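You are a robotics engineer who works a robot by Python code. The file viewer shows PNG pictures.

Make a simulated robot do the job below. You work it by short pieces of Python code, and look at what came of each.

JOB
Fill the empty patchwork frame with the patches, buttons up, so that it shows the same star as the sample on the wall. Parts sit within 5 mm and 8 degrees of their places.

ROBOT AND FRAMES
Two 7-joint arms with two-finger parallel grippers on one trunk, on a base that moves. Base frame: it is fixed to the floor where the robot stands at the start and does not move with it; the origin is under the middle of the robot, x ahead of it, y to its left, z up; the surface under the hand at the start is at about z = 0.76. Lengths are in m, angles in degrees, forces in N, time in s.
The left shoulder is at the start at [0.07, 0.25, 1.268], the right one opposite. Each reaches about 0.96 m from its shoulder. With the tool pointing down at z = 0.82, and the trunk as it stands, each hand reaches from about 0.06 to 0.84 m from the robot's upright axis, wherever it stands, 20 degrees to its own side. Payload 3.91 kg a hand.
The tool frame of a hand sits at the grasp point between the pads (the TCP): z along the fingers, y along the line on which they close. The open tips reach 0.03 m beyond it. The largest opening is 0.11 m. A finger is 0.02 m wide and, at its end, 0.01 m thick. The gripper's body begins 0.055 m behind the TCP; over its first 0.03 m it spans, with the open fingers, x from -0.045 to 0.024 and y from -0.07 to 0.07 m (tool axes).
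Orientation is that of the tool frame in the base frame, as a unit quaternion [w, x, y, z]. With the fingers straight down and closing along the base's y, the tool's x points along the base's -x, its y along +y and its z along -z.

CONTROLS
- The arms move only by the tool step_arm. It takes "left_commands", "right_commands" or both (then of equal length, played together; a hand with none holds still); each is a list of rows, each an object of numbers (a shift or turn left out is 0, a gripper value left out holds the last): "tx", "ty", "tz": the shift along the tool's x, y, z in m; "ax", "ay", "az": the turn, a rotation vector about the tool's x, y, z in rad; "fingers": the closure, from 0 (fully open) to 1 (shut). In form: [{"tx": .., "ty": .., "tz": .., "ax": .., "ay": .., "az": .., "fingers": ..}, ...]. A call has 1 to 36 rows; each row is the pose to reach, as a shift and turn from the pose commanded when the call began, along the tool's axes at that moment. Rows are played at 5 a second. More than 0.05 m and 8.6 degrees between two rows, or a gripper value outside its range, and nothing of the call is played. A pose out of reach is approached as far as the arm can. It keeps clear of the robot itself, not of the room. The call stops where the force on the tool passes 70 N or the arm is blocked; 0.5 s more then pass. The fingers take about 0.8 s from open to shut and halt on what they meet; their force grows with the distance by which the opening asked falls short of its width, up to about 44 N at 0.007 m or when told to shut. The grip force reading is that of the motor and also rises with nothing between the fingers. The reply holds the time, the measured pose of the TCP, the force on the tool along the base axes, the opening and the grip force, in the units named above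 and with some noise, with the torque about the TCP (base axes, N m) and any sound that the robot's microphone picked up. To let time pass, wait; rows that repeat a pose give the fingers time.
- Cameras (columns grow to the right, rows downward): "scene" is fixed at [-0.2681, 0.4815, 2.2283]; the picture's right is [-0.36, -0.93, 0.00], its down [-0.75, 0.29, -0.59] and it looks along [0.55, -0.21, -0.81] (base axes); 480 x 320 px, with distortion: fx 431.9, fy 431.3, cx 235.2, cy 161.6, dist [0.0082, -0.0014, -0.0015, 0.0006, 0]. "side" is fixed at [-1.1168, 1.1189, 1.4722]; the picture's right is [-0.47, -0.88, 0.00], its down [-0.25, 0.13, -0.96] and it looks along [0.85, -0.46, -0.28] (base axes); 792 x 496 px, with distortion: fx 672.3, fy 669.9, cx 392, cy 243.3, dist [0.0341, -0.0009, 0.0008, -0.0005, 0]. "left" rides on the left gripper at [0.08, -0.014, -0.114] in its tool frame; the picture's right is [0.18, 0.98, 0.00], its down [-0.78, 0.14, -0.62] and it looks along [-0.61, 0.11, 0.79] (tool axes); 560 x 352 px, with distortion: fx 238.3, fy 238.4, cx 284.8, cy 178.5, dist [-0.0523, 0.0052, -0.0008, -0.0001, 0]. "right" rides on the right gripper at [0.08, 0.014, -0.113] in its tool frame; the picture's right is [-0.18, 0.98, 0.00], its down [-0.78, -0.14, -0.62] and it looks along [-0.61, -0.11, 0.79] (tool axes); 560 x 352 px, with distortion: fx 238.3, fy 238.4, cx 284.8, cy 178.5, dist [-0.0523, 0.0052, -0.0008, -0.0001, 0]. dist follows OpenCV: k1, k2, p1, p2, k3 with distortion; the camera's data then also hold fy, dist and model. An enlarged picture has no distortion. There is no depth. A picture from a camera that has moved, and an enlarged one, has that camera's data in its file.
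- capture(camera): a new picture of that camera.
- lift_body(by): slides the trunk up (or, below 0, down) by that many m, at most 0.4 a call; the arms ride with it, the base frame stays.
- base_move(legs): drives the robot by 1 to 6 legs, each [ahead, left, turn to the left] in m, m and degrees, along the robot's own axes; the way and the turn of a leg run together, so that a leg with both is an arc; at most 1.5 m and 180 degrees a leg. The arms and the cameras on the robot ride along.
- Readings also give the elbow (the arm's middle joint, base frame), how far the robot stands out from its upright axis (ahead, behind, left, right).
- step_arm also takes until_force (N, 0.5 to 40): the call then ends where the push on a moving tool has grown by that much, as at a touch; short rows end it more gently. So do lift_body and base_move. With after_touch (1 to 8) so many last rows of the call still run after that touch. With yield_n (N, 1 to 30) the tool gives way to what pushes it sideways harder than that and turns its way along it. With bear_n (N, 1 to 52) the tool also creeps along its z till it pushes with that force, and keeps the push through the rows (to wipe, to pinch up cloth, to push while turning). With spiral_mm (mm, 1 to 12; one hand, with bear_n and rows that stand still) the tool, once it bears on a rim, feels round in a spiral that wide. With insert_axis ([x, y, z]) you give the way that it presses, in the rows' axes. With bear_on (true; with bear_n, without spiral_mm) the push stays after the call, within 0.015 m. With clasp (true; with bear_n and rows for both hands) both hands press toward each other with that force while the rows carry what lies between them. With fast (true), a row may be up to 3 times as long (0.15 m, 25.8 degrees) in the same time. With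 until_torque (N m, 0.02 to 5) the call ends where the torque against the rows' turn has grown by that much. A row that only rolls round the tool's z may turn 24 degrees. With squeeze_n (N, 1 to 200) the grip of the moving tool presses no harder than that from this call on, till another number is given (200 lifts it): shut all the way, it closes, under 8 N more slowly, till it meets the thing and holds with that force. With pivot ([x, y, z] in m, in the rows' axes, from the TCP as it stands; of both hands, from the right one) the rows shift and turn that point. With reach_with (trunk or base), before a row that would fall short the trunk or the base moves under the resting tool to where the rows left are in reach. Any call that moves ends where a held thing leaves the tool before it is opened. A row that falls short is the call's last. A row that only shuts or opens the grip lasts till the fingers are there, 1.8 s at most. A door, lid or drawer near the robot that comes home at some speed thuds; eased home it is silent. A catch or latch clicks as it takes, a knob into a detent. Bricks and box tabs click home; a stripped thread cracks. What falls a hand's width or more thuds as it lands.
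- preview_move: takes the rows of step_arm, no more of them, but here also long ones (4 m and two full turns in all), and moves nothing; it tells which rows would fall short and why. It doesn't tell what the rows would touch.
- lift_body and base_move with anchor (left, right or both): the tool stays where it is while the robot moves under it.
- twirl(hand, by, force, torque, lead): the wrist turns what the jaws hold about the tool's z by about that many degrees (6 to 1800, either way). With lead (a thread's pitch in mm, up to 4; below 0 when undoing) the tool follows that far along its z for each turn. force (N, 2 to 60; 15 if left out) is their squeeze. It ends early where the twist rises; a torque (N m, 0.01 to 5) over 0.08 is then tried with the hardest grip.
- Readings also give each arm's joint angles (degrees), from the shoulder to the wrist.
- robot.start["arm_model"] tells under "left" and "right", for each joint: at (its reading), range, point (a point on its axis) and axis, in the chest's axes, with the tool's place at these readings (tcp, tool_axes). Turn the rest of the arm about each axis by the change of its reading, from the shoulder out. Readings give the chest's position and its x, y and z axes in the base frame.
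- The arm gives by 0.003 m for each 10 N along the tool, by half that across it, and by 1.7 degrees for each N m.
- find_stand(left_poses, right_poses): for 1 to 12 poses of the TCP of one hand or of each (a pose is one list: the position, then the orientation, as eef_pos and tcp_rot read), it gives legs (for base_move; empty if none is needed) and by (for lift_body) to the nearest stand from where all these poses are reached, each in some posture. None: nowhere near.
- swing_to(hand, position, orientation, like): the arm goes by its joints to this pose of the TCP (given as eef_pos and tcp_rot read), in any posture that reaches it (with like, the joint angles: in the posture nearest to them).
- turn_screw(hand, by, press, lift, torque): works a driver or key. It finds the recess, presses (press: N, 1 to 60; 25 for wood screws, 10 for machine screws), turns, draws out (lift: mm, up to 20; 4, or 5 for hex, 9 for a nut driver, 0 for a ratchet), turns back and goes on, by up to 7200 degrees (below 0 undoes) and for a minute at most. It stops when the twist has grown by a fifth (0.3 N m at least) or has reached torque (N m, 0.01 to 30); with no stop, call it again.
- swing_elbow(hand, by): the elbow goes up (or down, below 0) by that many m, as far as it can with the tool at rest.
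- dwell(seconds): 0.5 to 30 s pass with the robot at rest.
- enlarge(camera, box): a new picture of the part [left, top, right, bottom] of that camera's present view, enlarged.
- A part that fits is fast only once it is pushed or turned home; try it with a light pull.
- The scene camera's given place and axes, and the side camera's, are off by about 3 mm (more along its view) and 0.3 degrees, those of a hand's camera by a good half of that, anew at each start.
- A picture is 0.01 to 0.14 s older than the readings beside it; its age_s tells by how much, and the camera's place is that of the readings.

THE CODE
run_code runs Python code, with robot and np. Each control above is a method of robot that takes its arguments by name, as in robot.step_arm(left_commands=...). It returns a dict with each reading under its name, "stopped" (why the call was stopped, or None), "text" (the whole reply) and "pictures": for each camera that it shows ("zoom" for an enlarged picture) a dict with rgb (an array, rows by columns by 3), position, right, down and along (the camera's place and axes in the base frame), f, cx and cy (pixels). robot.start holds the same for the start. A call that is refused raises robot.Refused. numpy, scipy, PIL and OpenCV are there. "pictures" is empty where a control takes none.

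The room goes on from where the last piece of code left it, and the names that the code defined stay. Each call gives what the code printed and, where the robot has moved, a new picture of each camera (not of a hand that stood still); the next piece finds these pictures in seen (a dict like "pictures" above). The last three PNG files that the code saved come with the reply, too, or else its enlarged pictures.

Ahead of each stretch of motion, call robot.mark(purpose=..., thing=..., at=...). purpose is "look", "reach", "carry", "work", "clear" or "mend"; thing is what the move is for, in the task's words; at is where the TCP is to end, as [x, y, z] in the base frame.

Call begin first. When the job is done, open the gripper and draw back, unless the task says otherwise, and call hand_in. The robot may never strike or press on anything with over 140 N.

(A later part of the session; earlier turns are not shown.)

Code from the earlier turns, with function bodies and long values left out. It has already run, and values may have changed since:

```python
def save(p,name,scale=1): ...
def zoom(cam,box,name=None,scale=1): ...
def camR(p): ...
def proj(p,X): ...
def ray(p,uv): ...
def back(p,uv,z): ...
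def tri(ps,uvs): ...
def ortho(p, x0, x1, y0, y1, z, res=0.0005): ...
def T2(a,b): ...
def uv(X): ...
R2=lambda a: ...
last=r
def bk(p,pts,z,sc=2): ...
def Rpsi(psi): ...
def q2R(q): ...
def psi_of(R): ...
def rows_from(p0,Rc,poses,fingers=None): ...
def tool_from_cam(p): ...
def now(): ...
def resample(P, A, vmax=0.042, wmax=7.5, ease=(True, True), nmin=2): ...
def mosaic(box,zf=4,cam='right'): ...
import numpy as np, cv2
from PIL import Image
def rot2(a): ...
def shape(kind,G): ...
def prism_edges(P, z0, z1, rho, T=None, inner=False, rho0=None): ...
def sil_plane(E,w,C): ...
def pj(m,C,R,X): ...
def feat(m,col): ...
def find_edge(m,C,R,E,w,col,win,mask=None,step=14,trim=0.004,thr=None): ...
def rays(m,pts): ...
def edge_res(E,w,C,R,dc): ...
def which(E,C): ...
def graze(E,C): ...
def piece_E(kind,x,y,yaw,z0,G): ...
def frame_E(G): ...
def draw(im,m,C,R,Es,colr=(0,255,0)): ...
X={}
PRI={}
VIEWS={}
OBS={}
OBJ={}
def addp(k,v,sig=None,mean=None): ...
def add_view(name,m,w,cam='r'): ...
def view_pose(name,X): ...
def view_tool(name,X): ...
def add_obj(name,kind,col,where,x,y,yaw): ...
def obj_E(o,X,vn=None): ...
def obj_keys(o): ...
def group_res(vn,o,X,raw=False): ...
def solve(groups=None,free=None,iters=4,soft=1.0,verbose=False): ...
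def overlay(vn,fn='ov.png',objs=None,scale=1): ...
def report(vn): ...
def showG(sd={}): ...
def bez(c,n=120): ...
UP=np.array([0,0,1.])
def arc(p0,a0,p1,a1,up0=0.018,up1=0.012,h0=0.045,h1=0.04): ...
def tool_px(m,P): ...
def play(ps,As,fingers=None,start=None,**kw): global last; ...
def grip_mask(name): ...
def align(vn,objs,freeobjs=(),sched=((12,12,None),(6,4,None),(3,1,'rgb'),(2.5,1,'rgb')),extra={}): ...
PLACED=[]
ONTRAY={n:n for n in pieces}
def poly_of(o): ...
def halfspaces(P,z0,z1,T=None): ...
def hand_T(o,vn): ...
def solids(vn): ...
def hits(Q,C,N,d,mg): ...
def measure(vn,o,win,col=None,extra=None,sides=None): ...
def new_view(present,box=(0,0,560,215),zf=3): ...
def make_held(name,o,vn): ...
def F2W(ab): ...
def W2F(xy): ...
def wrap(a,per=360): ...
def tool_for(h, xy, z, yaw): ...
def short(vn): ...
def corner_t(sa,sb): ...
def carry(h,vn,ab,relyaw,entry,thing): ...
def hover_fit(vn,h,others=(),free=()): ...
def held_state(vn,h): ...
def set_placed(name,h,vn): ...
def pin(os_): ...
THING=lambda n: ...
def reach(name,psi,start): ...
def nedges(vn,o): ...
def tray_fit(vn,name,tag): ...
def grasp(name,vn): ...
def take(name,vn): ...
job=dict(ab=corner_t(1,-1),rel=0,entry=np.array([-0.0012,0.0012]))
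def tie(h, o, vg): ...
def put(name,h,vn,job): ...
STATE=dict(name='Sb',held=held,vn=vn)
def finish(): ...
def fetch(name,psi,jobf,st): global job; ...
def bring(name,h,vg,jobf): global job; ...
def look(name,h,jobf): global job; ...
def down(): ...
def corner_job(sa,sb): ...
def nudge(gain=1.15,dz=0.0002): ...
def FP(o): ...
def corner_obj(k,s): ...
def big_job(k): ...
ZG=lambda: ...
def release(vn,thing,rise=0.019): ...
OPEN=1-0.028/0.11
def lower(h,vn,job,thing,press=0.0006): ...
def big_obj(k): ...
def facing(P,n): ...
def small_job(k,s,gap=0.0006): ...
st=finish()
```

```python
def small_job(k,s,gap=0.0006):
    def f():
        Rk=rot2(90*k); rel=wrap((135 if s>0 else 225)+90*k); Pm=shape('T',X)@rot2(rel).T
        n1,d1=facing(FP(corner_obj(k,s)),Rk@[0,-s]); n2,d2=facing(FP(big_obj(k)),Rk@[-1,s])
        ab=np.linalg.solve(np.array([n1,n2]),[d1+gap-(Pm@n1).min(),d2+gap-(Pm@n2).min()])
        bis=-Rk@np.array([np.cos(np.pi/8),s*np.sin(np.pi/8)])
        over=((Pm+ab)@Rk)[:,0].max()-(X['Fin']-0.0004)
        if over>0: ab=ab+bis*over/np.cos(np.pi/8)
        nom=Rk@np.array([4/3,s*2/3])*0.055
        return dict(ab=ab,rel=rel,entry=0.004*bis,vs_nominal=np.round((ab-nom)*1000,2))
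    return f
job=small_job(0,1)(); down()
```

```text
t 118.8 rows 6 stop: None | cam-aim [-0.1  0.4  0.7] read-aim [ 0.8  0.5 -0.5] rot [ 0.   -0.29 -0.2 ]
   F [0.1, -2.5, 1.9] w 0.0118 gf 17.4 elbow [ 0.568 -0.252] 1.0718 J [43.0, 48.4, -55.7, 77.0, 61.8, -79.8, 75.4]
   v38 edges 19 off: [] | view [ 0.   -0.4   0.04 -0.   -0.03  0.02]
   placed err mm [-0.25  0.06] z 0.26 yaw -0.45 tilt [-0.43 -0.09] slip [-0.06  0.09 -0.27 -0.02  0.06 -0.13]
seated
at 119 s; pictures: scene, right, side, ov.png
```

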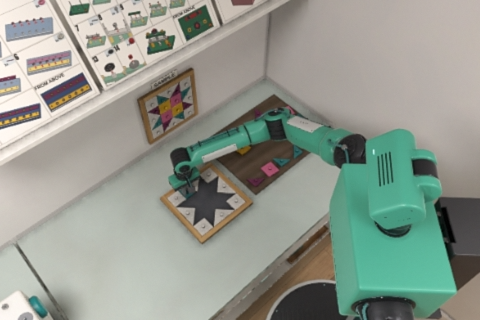

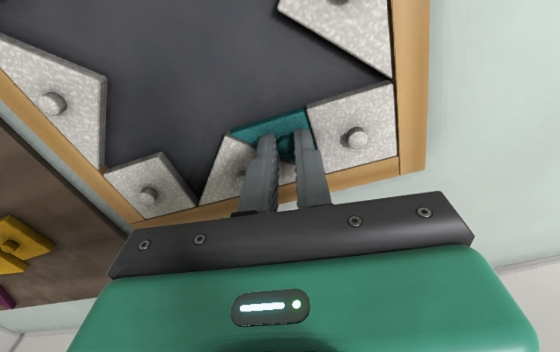

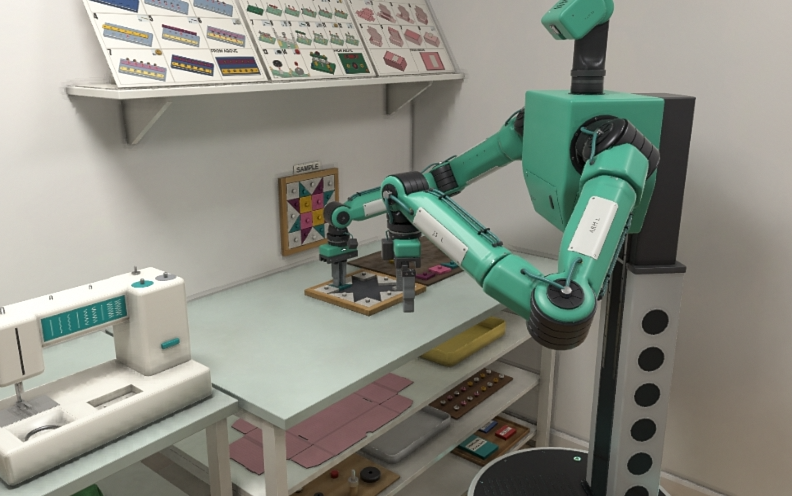

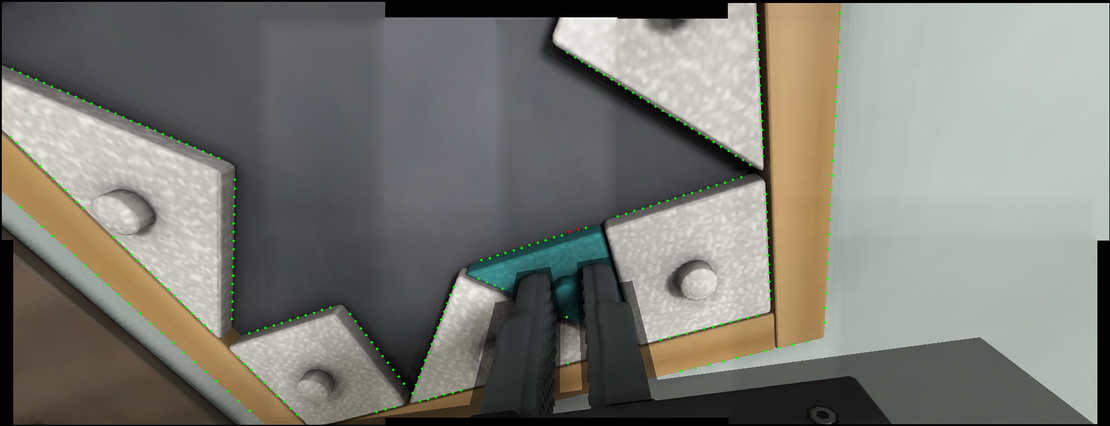

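```python
st=finish(); fetch('P1',-15,small_job(0,-1),st); print(job); down()
```

```text
t 120.1 rows 3 stop: None | cam-aim [ 0.4 -0.3 -2.4] read-aim [ 0.1 -0.7 -2. ] rot [-0.1  -0.05  0.08]
   F [-0.3, 0.6, -0.2] w 0.028 gf 0.0 elbow [ 0.571 -0.256] 1.0803 J [43.6, 49.4, -55.0, 79.0, 62.4, -81.6, 76.0]
t 123.9 rows 17 stop: None | cam-aim [ 1.1 -0.  -2.2] read-aim [ 1.5  1.8 -2.9] rot [ 0.17  0.2  -0.01]
   F [-0.3, 0.0, -0.6] w 0.028 gf 0.0 elbow [ 0.49  -0.481] 1.3426 J [18.0, 103.8, -85.2, 89.2, 122.5, -26.9, 47.9]
   v39 edges 11 off: [('P2', 1, 't', 22, 0.11)] | view [-0.68  1.18 -0.7   0.1   0.01 -0.01]
   P1h edges [8, 4, 8] moved mm [ 0.14  0.01 -0.26]
t 126.3 rows 5 stop: None | cam-aim [ 0.8 -1.4  0.2] read-aim [ 0.9 -3.1  0.8] rot [-0.06  0.26 -0.  ]
   F [-0.2, -0.2, 2.1] w 0.012 gf 15.6 elbow [ 0.496 -0.478] 1.327 J [17.7, 101.7, -85.9, 87.4, 122.6, -26.1, 47.6]
   v40 edges 6 off: [] | view [-0.83 -0.4   0.27 -0.03  0.04  0.07]
   P1g edges [9, 11] moved mm [-0.38 -2.04  0.33]
in hand mm [ -0.01   0.38 -41.07] yaw 176.86 tilt [ 0.17 -0.27]
psi -14.9 -> 69.9
t 129.9 rows 16 stop: None | cam-aim [ 0.5 -1.1 -2.4] read-aim [ 1.2  1.1 -2.1] rot [-0.01 -0.04 -0.13]
   F [-0.5, 0.0, -0.8] w 0.012 gf 15.5 elbow [ 0.563 -0.317] 1.1036 J [38.6, 58.9, -54.8, 85.8, 66.4, -77.4, 18.9]
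   v41 edges 25 off: [('pSb', 1, 't', 12, -0.17), ('pSb', 3, 't', 14, -0.23), ('pWB', 1, 't', 8, -0.19), ('pT1', 2, 't', 2, 0.15)] | view [ 0.72  1.37  1.42 -0.11 -0.04 -0.01]
   above: off mm [-2.07  0.62] z 14.98 yaw -0.19 slip [-0.04 -0.01 -0.05  0.05 -0.05 -0.04] held edges [9, 2, 12] frame [14, 8, 15] shifted {'pSb': [-0.22, 0.49, 0.04], 'pWB': [-0.38, 0.31, 0.35], 'pT1': [-0.16, 0.44, 0.02]}
{'ab': array([ 0.0743, -0.0376]), 'rel': -135.0, 'entry': array([-0.0037,  0.0015]), 'vs_nominal': array([ 0.99, -0.98])}
t 131.4 rows 6 stop: None | cam-aim [-1.5 -0.4  1.3] read-aim [-0.8  1.7  1.8] rot [0.12 0.3  0.23]
   F [0.9, 0.9, 0.2] w 0.012 gf 15.5 elbow [ 0.562 -0.316] 1.0985 J [38.2, 57.8, -55.1, 83.6, 66.1, -76.5, 17.4]
   v42 edges 19 off: [('pWB', 0, 't', 3, -0.22)] | view [ 1.18  1.02  0.29 -0.19 -0.16  0.07]
   placed err mm [-0.42  0.03] z 0.94 yaw 0.27 tilt [0.14 0.07] slip [-0.02  0.05 -0.03 -0.   -0.   -0.01]
seated
at 131 s; pictures: scene, right, side, ov.png
```

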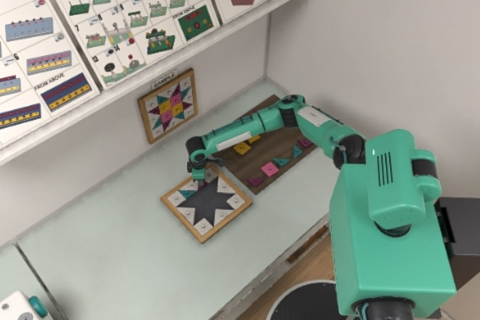

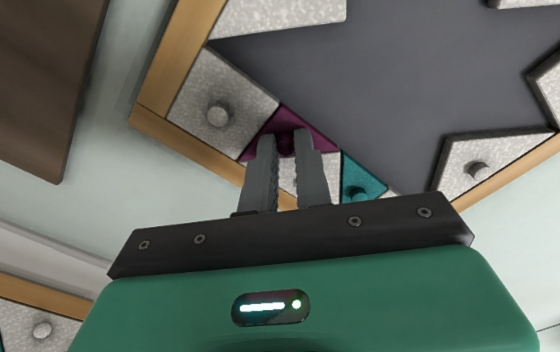

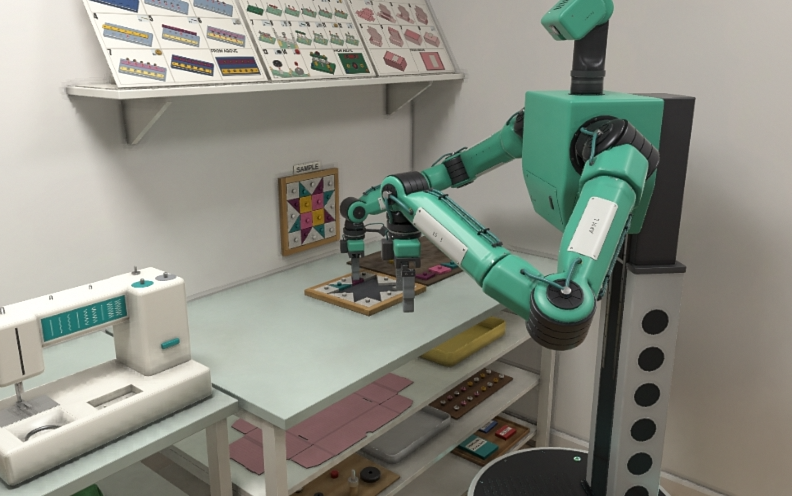

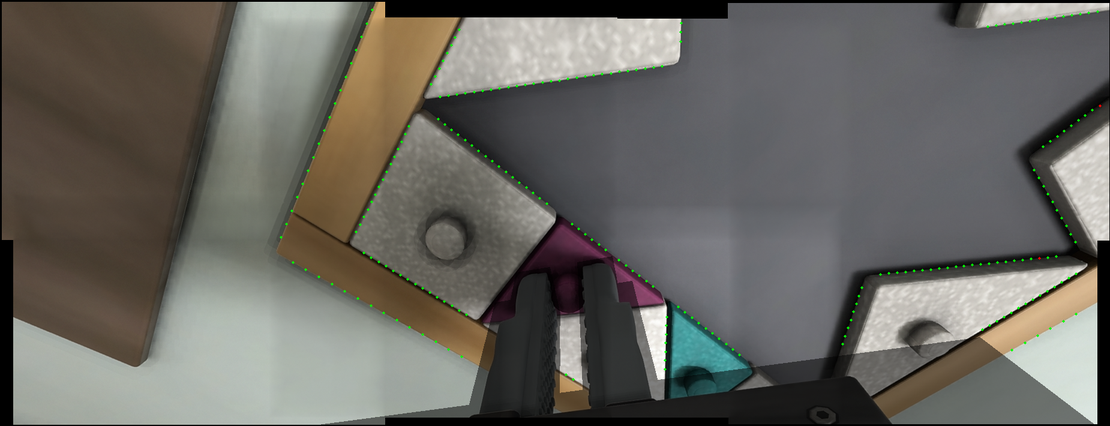

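```python
def put(name,h,vn,job):
    r=lower(h,vn,job,THING(name),press=0.0010)
    v2=new_view([h]+PLACED); hover_fit(v2,h,PLACED,PLACED); short(v2); s=held_state(v2,h)
    print('   placed err mm',np.round((s[0]-job['ab'])*1000,2),'z',round(s[1]*1000,2),'yaw',round(wrap(s[2]-job['rel']),2),'tilt',np.round(s[3],2),'slip',np.round([(X[h,i]-PRI[h,i][0])*(1,1,.001,1,.0573,.0573)[i]*1000 for i in range(6)],2))
    return v2,s[1]<0.0012 and np.abs(s[0]-job['ab']).max()<0.0013
st=finish(); fetch('P4',-15,small_job(1,-1),st); print(job); down()
```

```text
t 132.6 rows 3 stop: None | cam-aim [-2.3  0.3 -0.3] read-aim [-0.8 -0.6 -0.1] rot [-0.05 -0.41  0.05]
   F [-0.1, 0.5, 0.0] w 0.0281 gf 0.1 elbow [ 0.566 -0.321] 1.1074 J [39.0, 59.0, -54.5, 85.9, 66.3, -78.5, 18.4]
t 136.3 rows 16 stop: None | cam-aim [ 0.7 -1.6 -4.5] read-aim [-1.5 -1.4 -3.9] rot [0.24 0.02 0.02]
   F [0.5, -0.2, 0.2] w 0.0281 gf 0.1 elbow [ 0.525 -0.449] 1.214 J [13.3, 83.7, -49.9, 54.3, 108.2, -57.0, 44.5]
   v43 edges 10 off: [('T4', 1, 'b', 11, 0.19)] | view [-1.44  1.21  1.13 -0.    0.09  0.01]
   P4h edges [8, 8, 13] moved mm [-0.29  0.16  0.17]
t 138.6 rows 5 stop: None | cam-aim [ 0.  -0.4 -1.1] read-aim [ 1.4  0.9 -0.6] rot [-0.16  0.02 -0.02]
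   F [-0.2, 1.0, 1.4] w 0.012 gf 15.8 elbow [ 0.523 -0.443] 1.1984 J [14.2, 81.0, -49.7, 51.6, 106.3, -57.1, 43.9]
   v44 edges 6 off: [('K2', 3, 't', 5, -0.11)] | view [ 0.13  0.7   0.08  0.02 -0.02  0.01]
   P4g edges [2, 7, 12] moved mm [ 0.74  0.01 -0.07]
in hand mm [  0.61   0.47 -39.6 ] yaw -93.65 tilt [0.13 0.04]
psi -15.0 -> 70.4
t 142.6 rows 18 stop: None | cam-aim [ 2.6 -0.6  1.4] read-aim [1.7 0.9 1.3] rot [ 0.02  0.18 -0.25]
   F [0.6, 0.2, 0.1] w 0.012 gf 15.7 elbow [ 0.571 -0.237] 1.0782 J [45.3, 47.0, -58.3, 81.8, 62.1, -82.3, 25.3]
   v45 edges 19 off: [('pP1', 1, 't', 20, -0.17), ('pP1', 2, 'b', 18, -0.4)] | view [ 0.62  0.33  0.17  0.01 -0.07  0.02]
   above: off mm [ 1.2  -5.54] z 17.61 yaw -0.44 slip [-0.12  0.1  -0.21  0.02 -0.02 -0.04] held edges [2, 7, 12] frame [36, 36] shifted {'pSb': [0.29, -0.58, -0.12]}
Traceback (most recent call last):
  File "code42", line 7, in <module>
    st=finish(); fetch('P4',-15,small_job(1,-1),st); print(job); down()
                 ~~~~~^^^^^^^^^^^^^^^^^^^^^^^^^^^^^
  File "code29", line 13, in fetch
    bring(name,h,vg,jobf)
    ~~~~~^^^^^^^^^^^^^^^^
  File "code29", line 18, in bring
    look(name,h,jobf)
    ~~~~^^^^^^^^^^^^^
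  File "code29", line 31, in look
    if len(nedges(vn,h))<2 or len(nedges(vn,'frame'))<3 or abs(sl).max()>0.6 or abs(vo).max()>0.0025 or np.percentile(abs(res),80)>0.2: raise RuntimeError('check the view above the frame')
                                                                                                                                        ^^^^^^^^^^^^^^^^^^^^^^^^^^^^^^^^^^^^^^^^^^^^^^^^^^^^
RuntimeError: check the view above the frame
at 143 s; pictures: scene, right, side, ov.png
```

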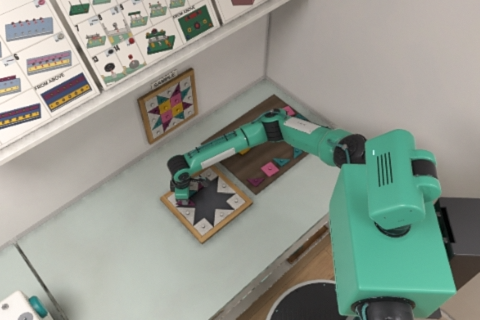

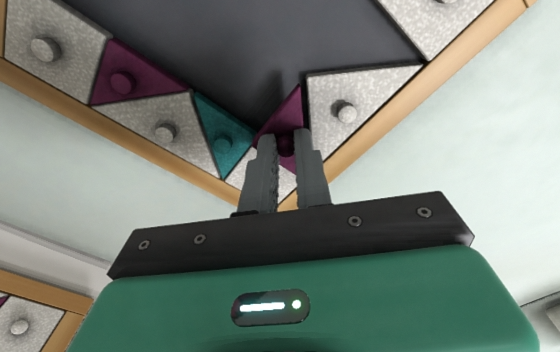

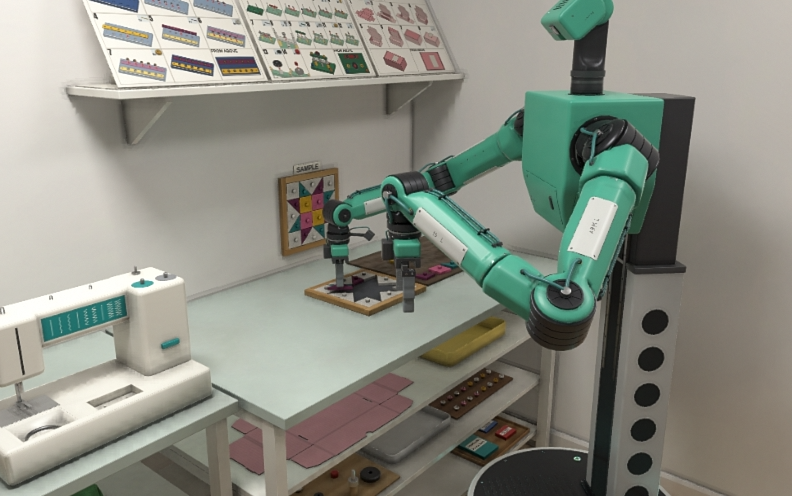

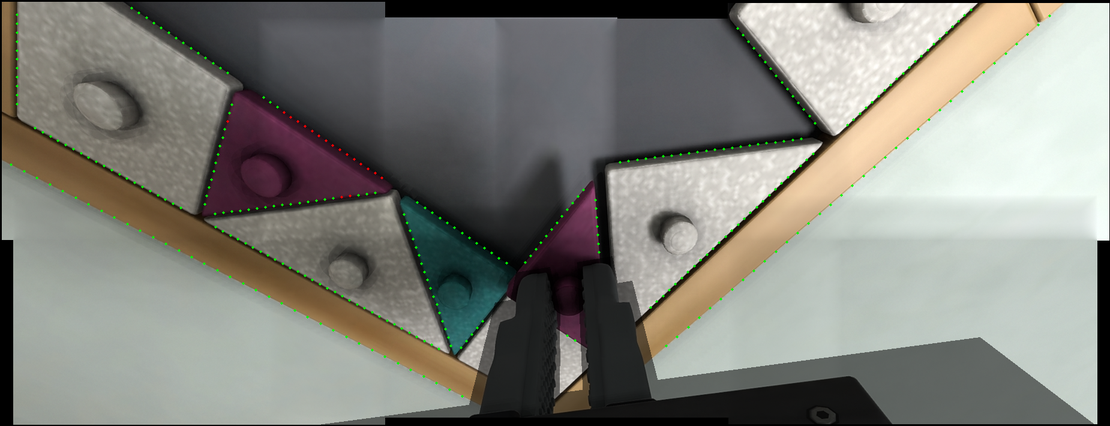

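```python
zz=zoom('right',[85,30,225,118],'a.png',2)
def look(name,h,jobf):
    global job
    vn=new_view([h]+PLACED); STATE.update(vn=vn,stage='above',jobf=jobf); before={o:[X[o,i] for i in range(3)] for o in PLACED}
    hover_fit(vn,h,PLACED,PLACED); short(vn); s=held_state(vn,h); job=jobf()
    mv={o:np.round([(X[o,i]-before[o][i])*(1000 if i<2 else 1) for i in range(3)],2).tolist() for o in PLACED if max(abs(X[o,i]-before[o][i]) for i in range(2))>0.0003}
    pin(PLACED)
    sl=np.array([(X[h,i]-PRI[h,i][0])*(1000,1000,1,1000,57.3,57.3)[i] for i in range(6)])
    print('   above: off mm',np.round((s[0]-job['ab'])*1000,2),'z',round(s[1]*1000,2),'yaw',round(wrap(s[2]-job['rel']),2),'slip',np.round(sl,2),'held edges',nedges(vn,h),'frame',nedges(vn,'frame'),'shifted',mv)
    STATE['off']=(s[0]-job['ab'])*1000
    vo=np.array([X[vn,i] for i in range(3)])
    res=np.concatenate([np.concatenate(group_res(v,o,X,True)) for (v,o) in OBS if v==vn])
    overlay(vn,'ov.png',scale=0.6)
    if len(nedges(vn,h))<2 or len(res)<150 or abs(sl).max()>0.6 or abs(vo).max()>0.003 or np.percentile(abs(res),80)>0.2: raise RuntimeError('check the view above the frame')
print(job); down()
```

```text
{'ab': array([0.0378, 0.0746]), 'rel': -45.0, 'entry': array([-0.0015, -0.0037]), 'vs_nominal': array([1.17, 1.24])}
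t 144.1 rows 6 stop: None | cam-aim [-0.8 -0.2  1.6] read-aim [-1.7  1.3  2.6] rot [-0.26 -0.1   0.05]
   F [-0.5, -2.4, 2.1] w 0.012 gf 15.1 elbow [ 0.569 -0.227] 1.0697 J [44.9, 45.3, -59.0, 79.7, 60.8, -81.2, 24.6]
   v46 edges 18 off: [('pP1', 2, 'b', 20, -0.32)] | view [ 0.17  0.08  0.17 -0.01 -0.08 -0.04]
   placed err mm [-0.58 -0.41] z 0.81 yaw 0.21 tilt [-0.15  0.29] slip [ 0.14 -0.03  0.19  0.02  0.03  0.03]
seated
at 144 s; pictures: scene, right, side, a.png, ov.png
```

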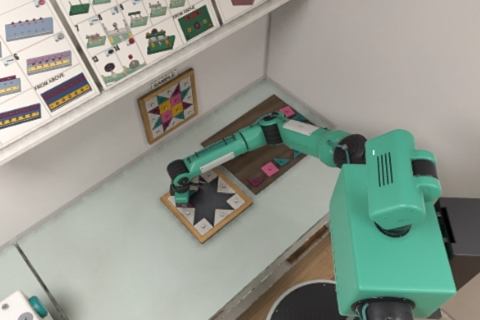

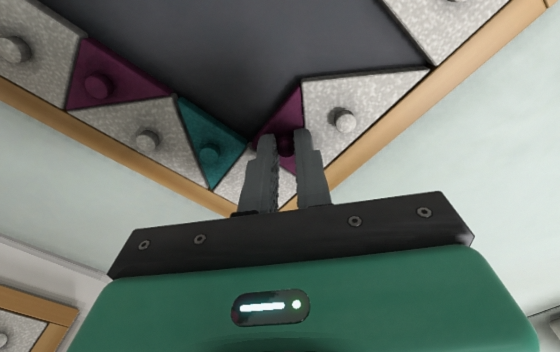

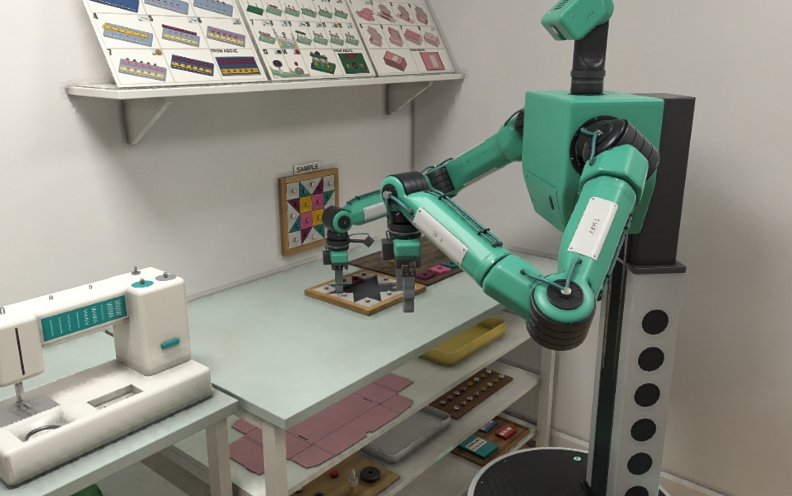

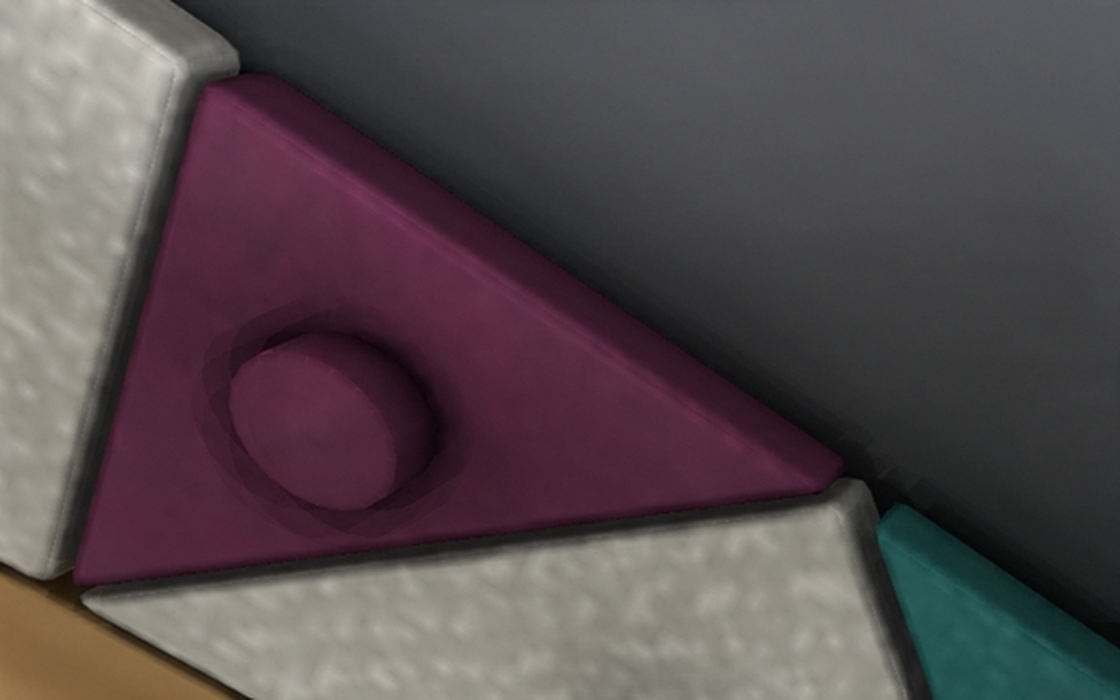

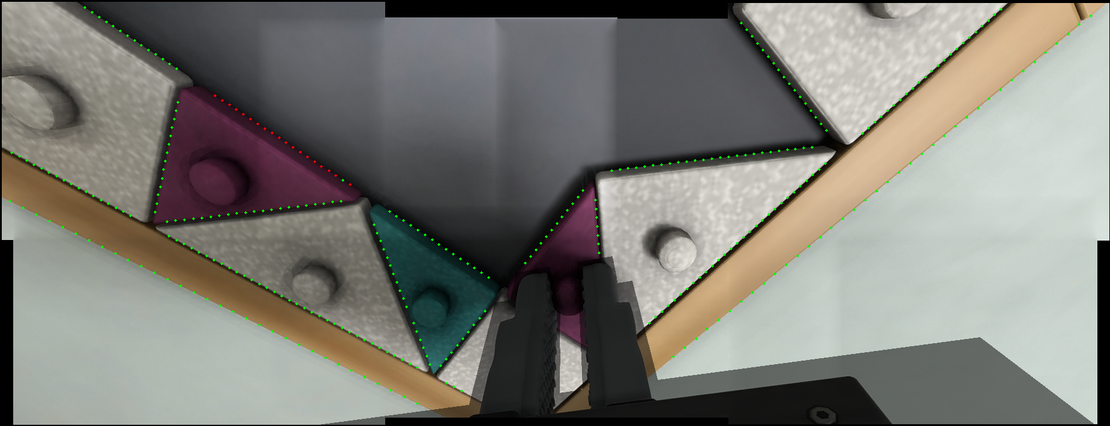

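```python
ZG=lambda: X['ztray']+0.0409
def release(vn,thing,rise=0.019):
    p0,Rc=view_tool(vn,X); low=X[STATE['held'],3]>-0.0402
    robot.mark(purpose='clear',thing=thing,at=[float(x) for x in p0+rise*UP])
    q=p0+(0.001*UP if low else 0)
    ps=([q] if low else [])+[q,p0+0.007*UP,p0+rise*UP]
    r=play(ps,[Rc]*len(ps),([None] if low else [])+[OPEN]*3,start=(p0,Rc)); p,R=now()
    return (p+np.array(r['right_eef_pos']))/2-0.001*UP,R
st=finish(); fetch('T2',28,small_job(1,1),st); print(job); down()
```

```text
t 145.6 rows 4 stop: None | cam-aim [-0.8  0.1 -0.7] read-aim [-1.3  0.4 -0.8] rot [ 0.43 -0.12 -0.03]
   F [0.1, -0.4, -0.3] w 0.0279 gf 0.1 elbow [ 0.572 -0.23 ] 1.0738 J [45.5, 46.4, -58.3, 82.1, 61.2, -82.7, 25.6]
t 149.4 rows 17 stop: None | cam-aim [-0.2  0.  -0.9] read-aim [-0.8  1.5 -0.7] rot [0.07 0.22 0.21]
   F [0.0, 0.5, 0.8] w 0.0279 gf 0.0 elbow [ 0.486 -0.471] 1.3705 J [10.9, 107.8, -82.1, 109.0, 89.0, -18.4, 42.6]
   v47 edges 13 off: [] | view [ 0.1   0.23  0.09  0.02 -0.02 -0.04]
   T2h edges [4, 12, 13] moved mm [-0.15 -0.11 -0.2 ]
t 152.0 rows 5 stop: None | cam-aim [ 0.1 -0.   1.1] read-aim [ 0.7  1.4 -0.4] rot [-0.06  0.01 -0.31]
   F [-0.3, 0.3, -0.6] w 0.0117 gf 16.6 elbow [ 0.494 -0.472] 1.3535 J [10.1, 105.1, -82.2, 107.1, 85.4, -17.6, 46.2]
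   v48 edges 11 off: [] | view [ 0.7   0.04 -0.44 -0.03 -0.03 -0.05]
   T2g edges [2, 7, 14] moved mm [ 0.62 -0.48  0.22]
in hand mm [ -0.39   0.42 -41.59] yaw -141.49 tilt [ 0.08 -0.02]
psi 27.8 -> 28.2
t 156.4 rows 17 stop: None | cam-aim [ 0.  -0.8 -0.2] read-aim [-1.   0.4  0.6] rot [-0.27 -0.04  0.21]
   F [0.0, -0.2, 0.2] w 0.0117 gf 16.4 elbow [ 0.562 -0.253] 1.0615 J [40.5, 47.6, -57.5, 94.3, 58.4, -85.1, 77.5]
   v49 edges 18 off: [] | view [-1.04  0.34  0.05  0.04  0.01 -0.15]
   above: off mm [ 0.17 -4.07] z 15.96 yaw -0.02 slip [-0.17  0.02 -0.07  0.08  0.07  0.05] held edges [2, 7, 14] frame [45, 25, 3, 21] shifted {'pWB': [0.41, -0.31, -0.16]}
{'ab': array([-0.0373,  0.0745]), 'rel': -135.0, 'entry': array([ 0.0015, -0.0037]), 'vs_nominal': array([-0.6 ,  1.14])}
t 158.4 rows 6 stop: stopped in row 6 (right hand): the force on the tool changed by as much as was asked; the commanded pose now lies on the row's line, as far along as the tool got | cam-aim [-0.7  0.4  0.6] read-aim [-1.2 -0.4  1.2] rot [-0.16 -0.02  0.09]
   F [2.3, 0.4, 0.9] w 0.0117 gf 16.5 elbow [ 0.559 -0.247] 1.0556 J [40.2, 46.4, -58.8, 92.3, 57.5, -83.4, 77.4]
   !! ["stopped in row 6 (right hand): the force on the tool changed by as much as was asked; the commanded pose now lies on the row's line, as far along as the tool got"]
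   v50 edges 16 off: [('frame', 2, 't', 46, -0.14)] | view [-0.57 -0.28  0.48  0.02 -0.01 -0.04]
   placed err mm [-1.45  0.35] z 0.13 yaw 0.02 tilt [-0.    0.13] slip [ 0.06 -0.02 -0.03  0.03  0.02  0.02]
NOT seated
at 158 s; pictures: scene, right, side, ov.png
```

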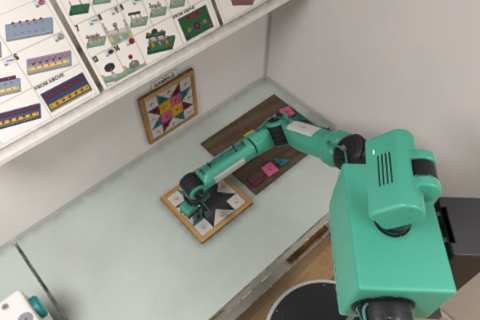

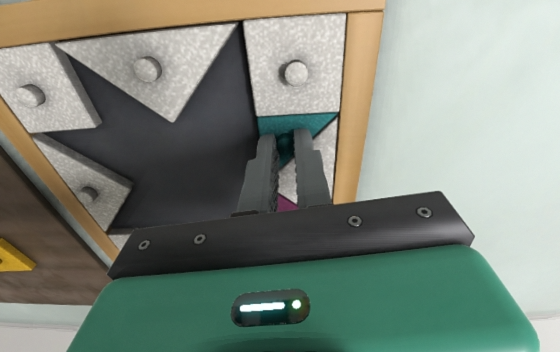

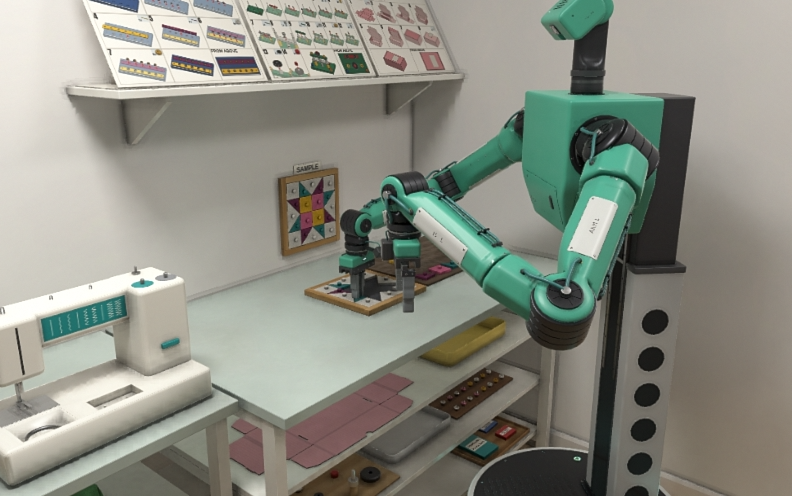

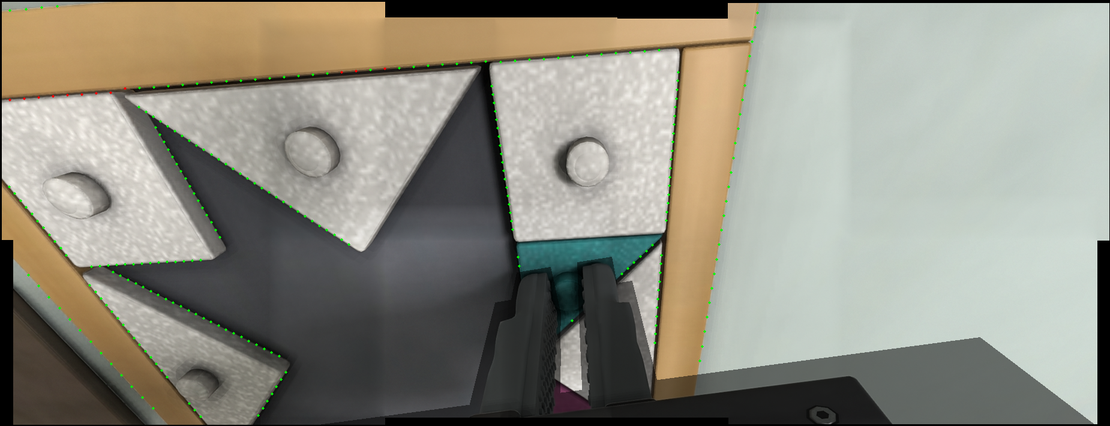

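```python
def lower(h,vn,job,thing,press=0.0008):
    p0,Rc=view_tool(vn,X); ps=[];Rs=[]; fw=rot2(psi_of(Rc)-X['fyaw'])@[0.00015,0]
    for i in range(6): PRI[h,i]=(X[h,i],(0.0002,0.0003,0.5,0.00015,np.radians(0.3),np.radians(0.3))[i])
    for z,e,b in [(0.0125,1,0.3),(0.0085,1,0.6),(0.005,0.7,0.8),(0.002,0.2,1),(0.0006,0,1),(-press,0,1)]:
        p,R=tool_for(h,F2W(job['ab']+e*job['entry']-b*fw),X['zfl']+z,X['fyaw']+job['rel']); ps.append(p);Rs.append(R)
    robot.mark(purpose='carry',thing=thing,at=[float(x) for x in ps[-1]])
    return play(ps,Rs,None,start=(p0,Rc),until_force=6)
print(uv([X[ONTRAY['T4'],0],X[ONTRAY['T4'],1]]))
st=finish(); fetch('T4',21,small_job(2,1,0.0007),st); print(job); down()
```

```text
[ 0.7029 -0.5459]
t 159.7 rows 3 stop: None | cam-aim [-0.6  0.2  0. ] read-aim [-0.3  2.   0.4] rot [ 0.   -0.07 -0.03]
   F [0.3, 0.8, 0.3] w 0.0282 gf 0.0 elbow [ 0.561 -0.248] 1.0631 J [41.1, 47.1, -58.0, 94.2, 58.4, -85.4, 78.0]
t 164.2 rows 20 stop: None | cam-aim [ 1.7 -1.6 -2.4] read-aim [ 2.5 -0.7 -2.7] rot [0.29 0.11 0.08]
   F [-0.5, 0.3, -0.3] w 0.0282 gf 0.1 elbow [ 0.485 -0.487] 1.3142 J [27.3, 100.4, -96.7, 71.3, 142.2, -34.8, -12.6]
   v51 edges 4 off: [] | view [ 0.7   0.11 -0.36  0.   -0.02 -0.  ]
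   T4h edges [6, 16, 9] moved mm [-0.28 -0.42  0.1 ]
t 167.0 rows 5 stop: None | cam-aim [-1.3  1.6  0.2] read-aim [-0.6  0.2  1.3] rot [ 0.02 -0.03  0.  ]
   F [0.9, -0.6, 1.7] w 0.0118 gf 15.8 elbow [ 0.494 -0.483] 1.2998 J [27.0, 98.5, -97.7, 70.6, 142.7, -33.1, -12.6]
   v52 edges 4 off: [] | view [ 0.13 -0.11 -0.    0.   -0.   -0.  ]
   T4g edges [3, 13, 6] moved mm [-0.26  1.77  0.05]
in hand mm [  0.94   0.52 -41.08] yaw -43.29 tilt [-0.    0.04]
psi 21.1 -> 20.0
t 171.5 rows 18 stop: None | cam-aim [-0.8 -0.9 -1.5] read-aim [ 0.1 -0.  -0. ] rot [-0.05 -0.04  0.03]
   F [0.7, 1.0, 0.2] w 0.0118 gf 15.5 elbow [ 0.544 -0.358] 1.0949 J [27.9, 61.6, -53.2, 109.5, 58.5, -79.4, 88.8]
   v53 edges 19 off: [('frame', 2, 't', 44, -0.12)] | view [-0.08  0.21  0.54  0.03 -0.05 -0.03]
   above: off mm [2.58 1.15] z 15.12 yaw 0.25 slip [-0.06  0.19  0.25 -0.03 -0.14 -0.05] held edges [2, 14, 6] frame [44, 24, 44, 17] shifted {'pSc': [-0.72, -0.2, -0.01], 'pT2': [0.36, 0.17, -0.06]}
{'ab': array([-0.0736, -0.037 ]), 'rel': -45.0, 'entry': array([0.0037, 0.0015]), 'vs_nominal': array([-0.31, -0.29])}
t 173.0 rows 6 stop: None | cam-aim [ 1.7 -1.3  1.1] read-aim [0.5 0.3 2.6] rot [-0.04  0.33  0.28]
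   F [-0.4, -0.6, 0.6] w 0.0118 gf 15.0 elbow [ 0.542 -0.355] 1.0898 J [26.7, 61.2, -53.5, 108.4, 57.9, -77.7, 88.3]
   v54 edges 17 off: [('frame', 2, 't', 46, -0.12)] | view [-0.68  0.89  1.07  0.02 -0.04 -0.  ]
   placed err mm [ 0.59 -0.67] z 1.18 yaw 0.45 tilt [0.27 0.06] slip [ 0.02  0.    0.17  0.01 -0.04 -0.  ]
seated
at 173 s; pictures: scene, right, side, ov.png
```

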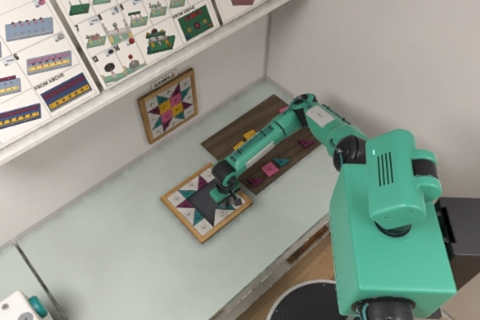

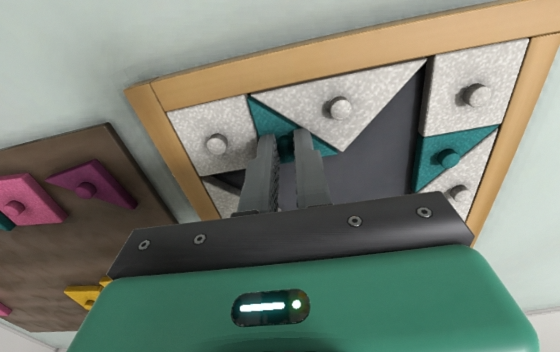

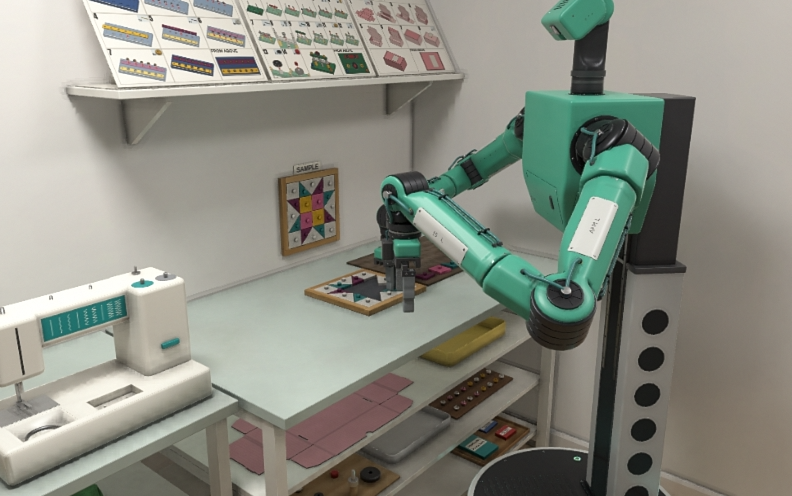

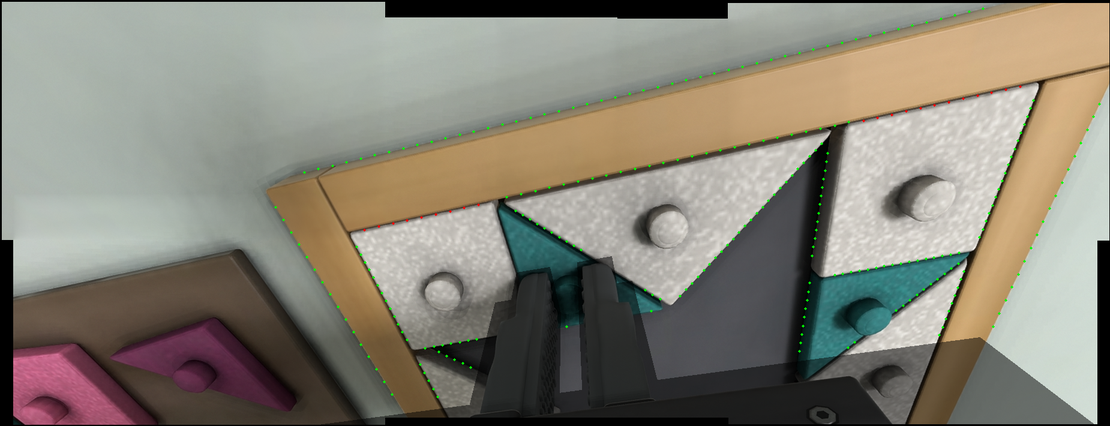

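```python
def release(vn,thing,rise=0.019):
    p0,Rc=view_tool(vn,X); h=STATE['held']; s=held_state(vn,h); low=X[h,3]>-0.0402
    robot.mark(purpose='clear',thing=thing,at=[float(x) for x in p0+rise*UP])
    d=None
    if s[1]>0.0007 and last['right_wrist_force'][2]<1.5: d=np.r_[0.7*rot2(X['fyaw'])@(job['ab']-s[0]),-s[1]]
    elif low: d=0.001*UP
    q=p0 if d is None else p0+d; pre=[] if d is None else [q]
    ps=pre+[q,q*[1,1,0]+(p0[2]+0.007)*UP,q*[1,1,0]+(p0[2]+rise)*UP]
    r=play(ps,[Rc]*len(ps),[None]*len(pre)+[OPEN]*3,start=(p0,Rc)); p,R=now()
    return (p+np.array(r['right_eef_pos']))/2-0.001*UP,R
def put(name,h,vn,job):
    r=lower(h,vn,job,THING(name),press=0.0011)
    v2=new_view([h]+PLACED); hover_fit(v2,h,PLACED,PLACED); short(v2); s=held_state(v2,h)
    print('   placed err mm',np.round((s[0]-job['ab'])*1000,2),'z',round(s[1]*1000,2),'yaw',round(wrap(s[2]-job['rel']),2),'tilt',np.round(s[3],2),'slip',np.round([(X[h,i]-PRI[h,i][0])*(1,1,.001,1,.0573,.0573)[i]*1000 for i in range(6)],2))
    return v2,s[1]<0.0014 and np.abs(s[0]-job['ab']).max()<0.0015
st=finish(); fetch('P3',72,small_job(2,-1,0.0007),st); print(job); down()
```

```text
t 174.5 rows 4 stop: None | cam-aim [ 0.6  0.4 -1.3] read-aim [ 0.2  0.3 -0. ] rot [ 0.04 -0.01 -0.04]
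   F [0.4, -0.2, 0.8] w 0.0278 gf 0.1 elbow [ 0.543 -0.358] 1.0968 J [27.6, 62.1, -52.6, 110.3, 59.2, -79.5, 88.8]
t 177.2 rows 11 stop: None | cam-aim [-0.7 -1.8  2.5] read-aim [-1.   0.3  1.7] rot [ 0.04  0.09 -0.08]
   F [0.1, -0.3, -0.1] w 0.0278 gf 0.0 elbow [ 0.522 -0.455] 1.2452 J [16.1, 88.2, -57.6, 117.1, 66.3, -54.7, 31.1]
   v55 edges 15 off: [('Y1', 2, 'b', 9, -0.17)] | view [ 0.97  0.11 -0.37 -0.04  0.02 -0.07]
   P3h edges [12, 17, 6] moved mm [-0.18 -0.28  0.27]
t 179.6 rows 5 stop: None | cam-aim [-1.1  1.5 -0.7] read-aim [-2.2  2.8  0.3] rot [-0.02 -0.01  0.08]
   F [-0.4, 0.1, -0.1] w 0.0121 gf 16.2 elbow [ 0.522 -0.45 ] 1.2232 J [15.2, 85.3, -58.2, 114.6, 64.0, -54.2, 31.4]
   v56 edges 6 off: [] | view [ 1.06 -0.98  0.07 -0.07 -0.   -0.01]
   P3g edges [14, 7] moved mm [-0.42 -1.03 -0.52]
in hand mm [ -1.42   0.59 -40.19] yaw 90.88 tilt [ 0.04 -0.08]
psi 71.9 -> -24.1
t 183.4 rows 17 stop: None | cam-aim [-1.3  1.  -0.1] read-aim [-0.2  0.2 -0.2] rot [-0.21 -0.14 -0.02]
   F [-0.3, 0.8, -0.9] w 0.0121 gf 16.4 elbow [ 0.541 -0.292] 1.0451 J [31.3, 49.9, -50.5, 102.7, 54.7, -87.3, 132.2]
   v57 edges 17 off: [('frame', 2, 't', 30, -0.17), ('pT4', 2, 't', 7, 0.34)] | view [ 0.19  0.82  0.21  0.01  0.11 -0.04]
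   above: off mm [3.72 0.23] z 15.98 yaw 0.05 slip [ 1.09  0.29  0.11  0.01 -0.01  0.02] held edges [13, 7] frame [30, 30, 29] shifted {'pSc': [0.03, -0.34, -0.0], 'pP4': [0.7, 0.76, -0.4]}
Traceback (most recent call last):
  File "code46", line 17, in <module>
    st=finish(); fetch('P3',72,small_job(2,-1,0.0007),st); print(job); down()
                 ~~~~~^^^^^^^^^^^^^^^^^^^^^^^^^^^^^^^^^^^
  File "code29", line 13, in fetch
    bring(name,h,vg,jobf)
    ~~~~~^^^^^^^^^^^^^^^^
  File "code29", line 18, in bring
    look(name,h,jobf)
    ~~~~^^^^^^^^^^^^^
  File "code43", line 15, in look
    if len(nedges(vn,h))<2 or len(res)<150 or abs(sl).max()>0.6 or abs(vo).max()>0.003 or np.percentile(abs(res),80)>0.2: raise RuntimeError('check the view above the frame')
                                                                                                                          ^^^^^^^^^^^^^^^^^^^^^^^^^^^^^^^^^^^^^^^^^^^^^^^^^^^^
RuntimeError: check the view above the frame
at 183 s; pictures: scene, right, side, ov.png
```

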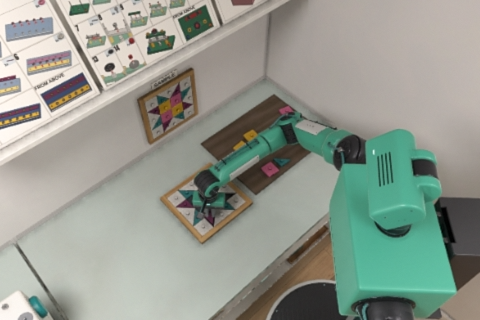

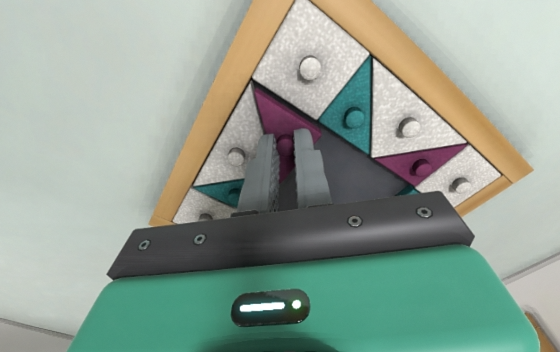

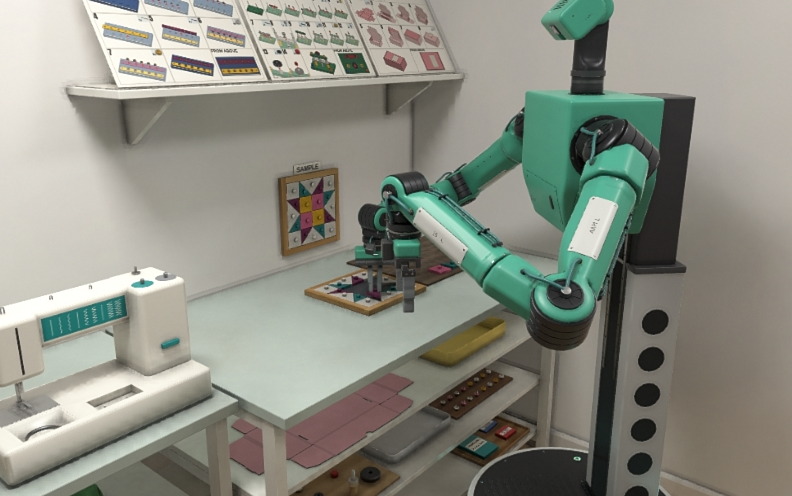

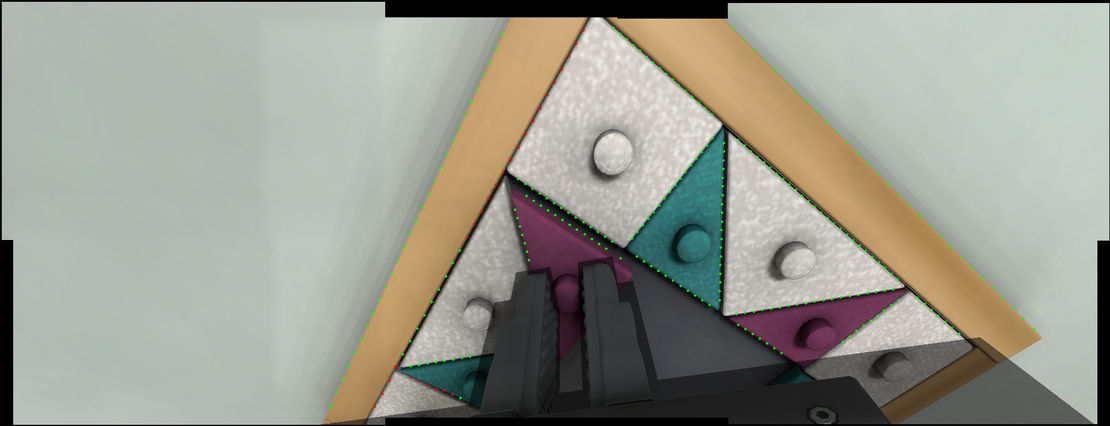

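```python
h=STATE['held']; vn=STATE['vn']
def crop(vn,objs,c=(0,0,0.035),half=170,sc=3):
    m=VIEWS[vn]['m']; q=tool_px(m,[c])[0]; x0,y0=int(q[0]-half),int(q[1]-half)
    im=cv2.resize(m['rgb'][y0:y0+2*half,x0:x0+2*half],None,fx=sc,fy=sc,interpolation=cv2.INTER_CUBIC); im=(255*(im/255.)**0.7).astype(np.uint8)
    mm=dict(f=m['f']*sc,cx=(m['cx']-x0+.5)*sc-.5,cy=(m['cy']-y0+.5)*sc-.5); C,R=view_pose(vn,X)
    for o in objs: draw(im,mm,C,R,obj_E(o,X,vn),(0,255,0))
    return im
Image.fromarray(np.hstack([crop('v56',['P3g']),crop(vn,[h])])).save('a.png')
```

```text
at 183 s; pictures: none, as the robot has not moved
```

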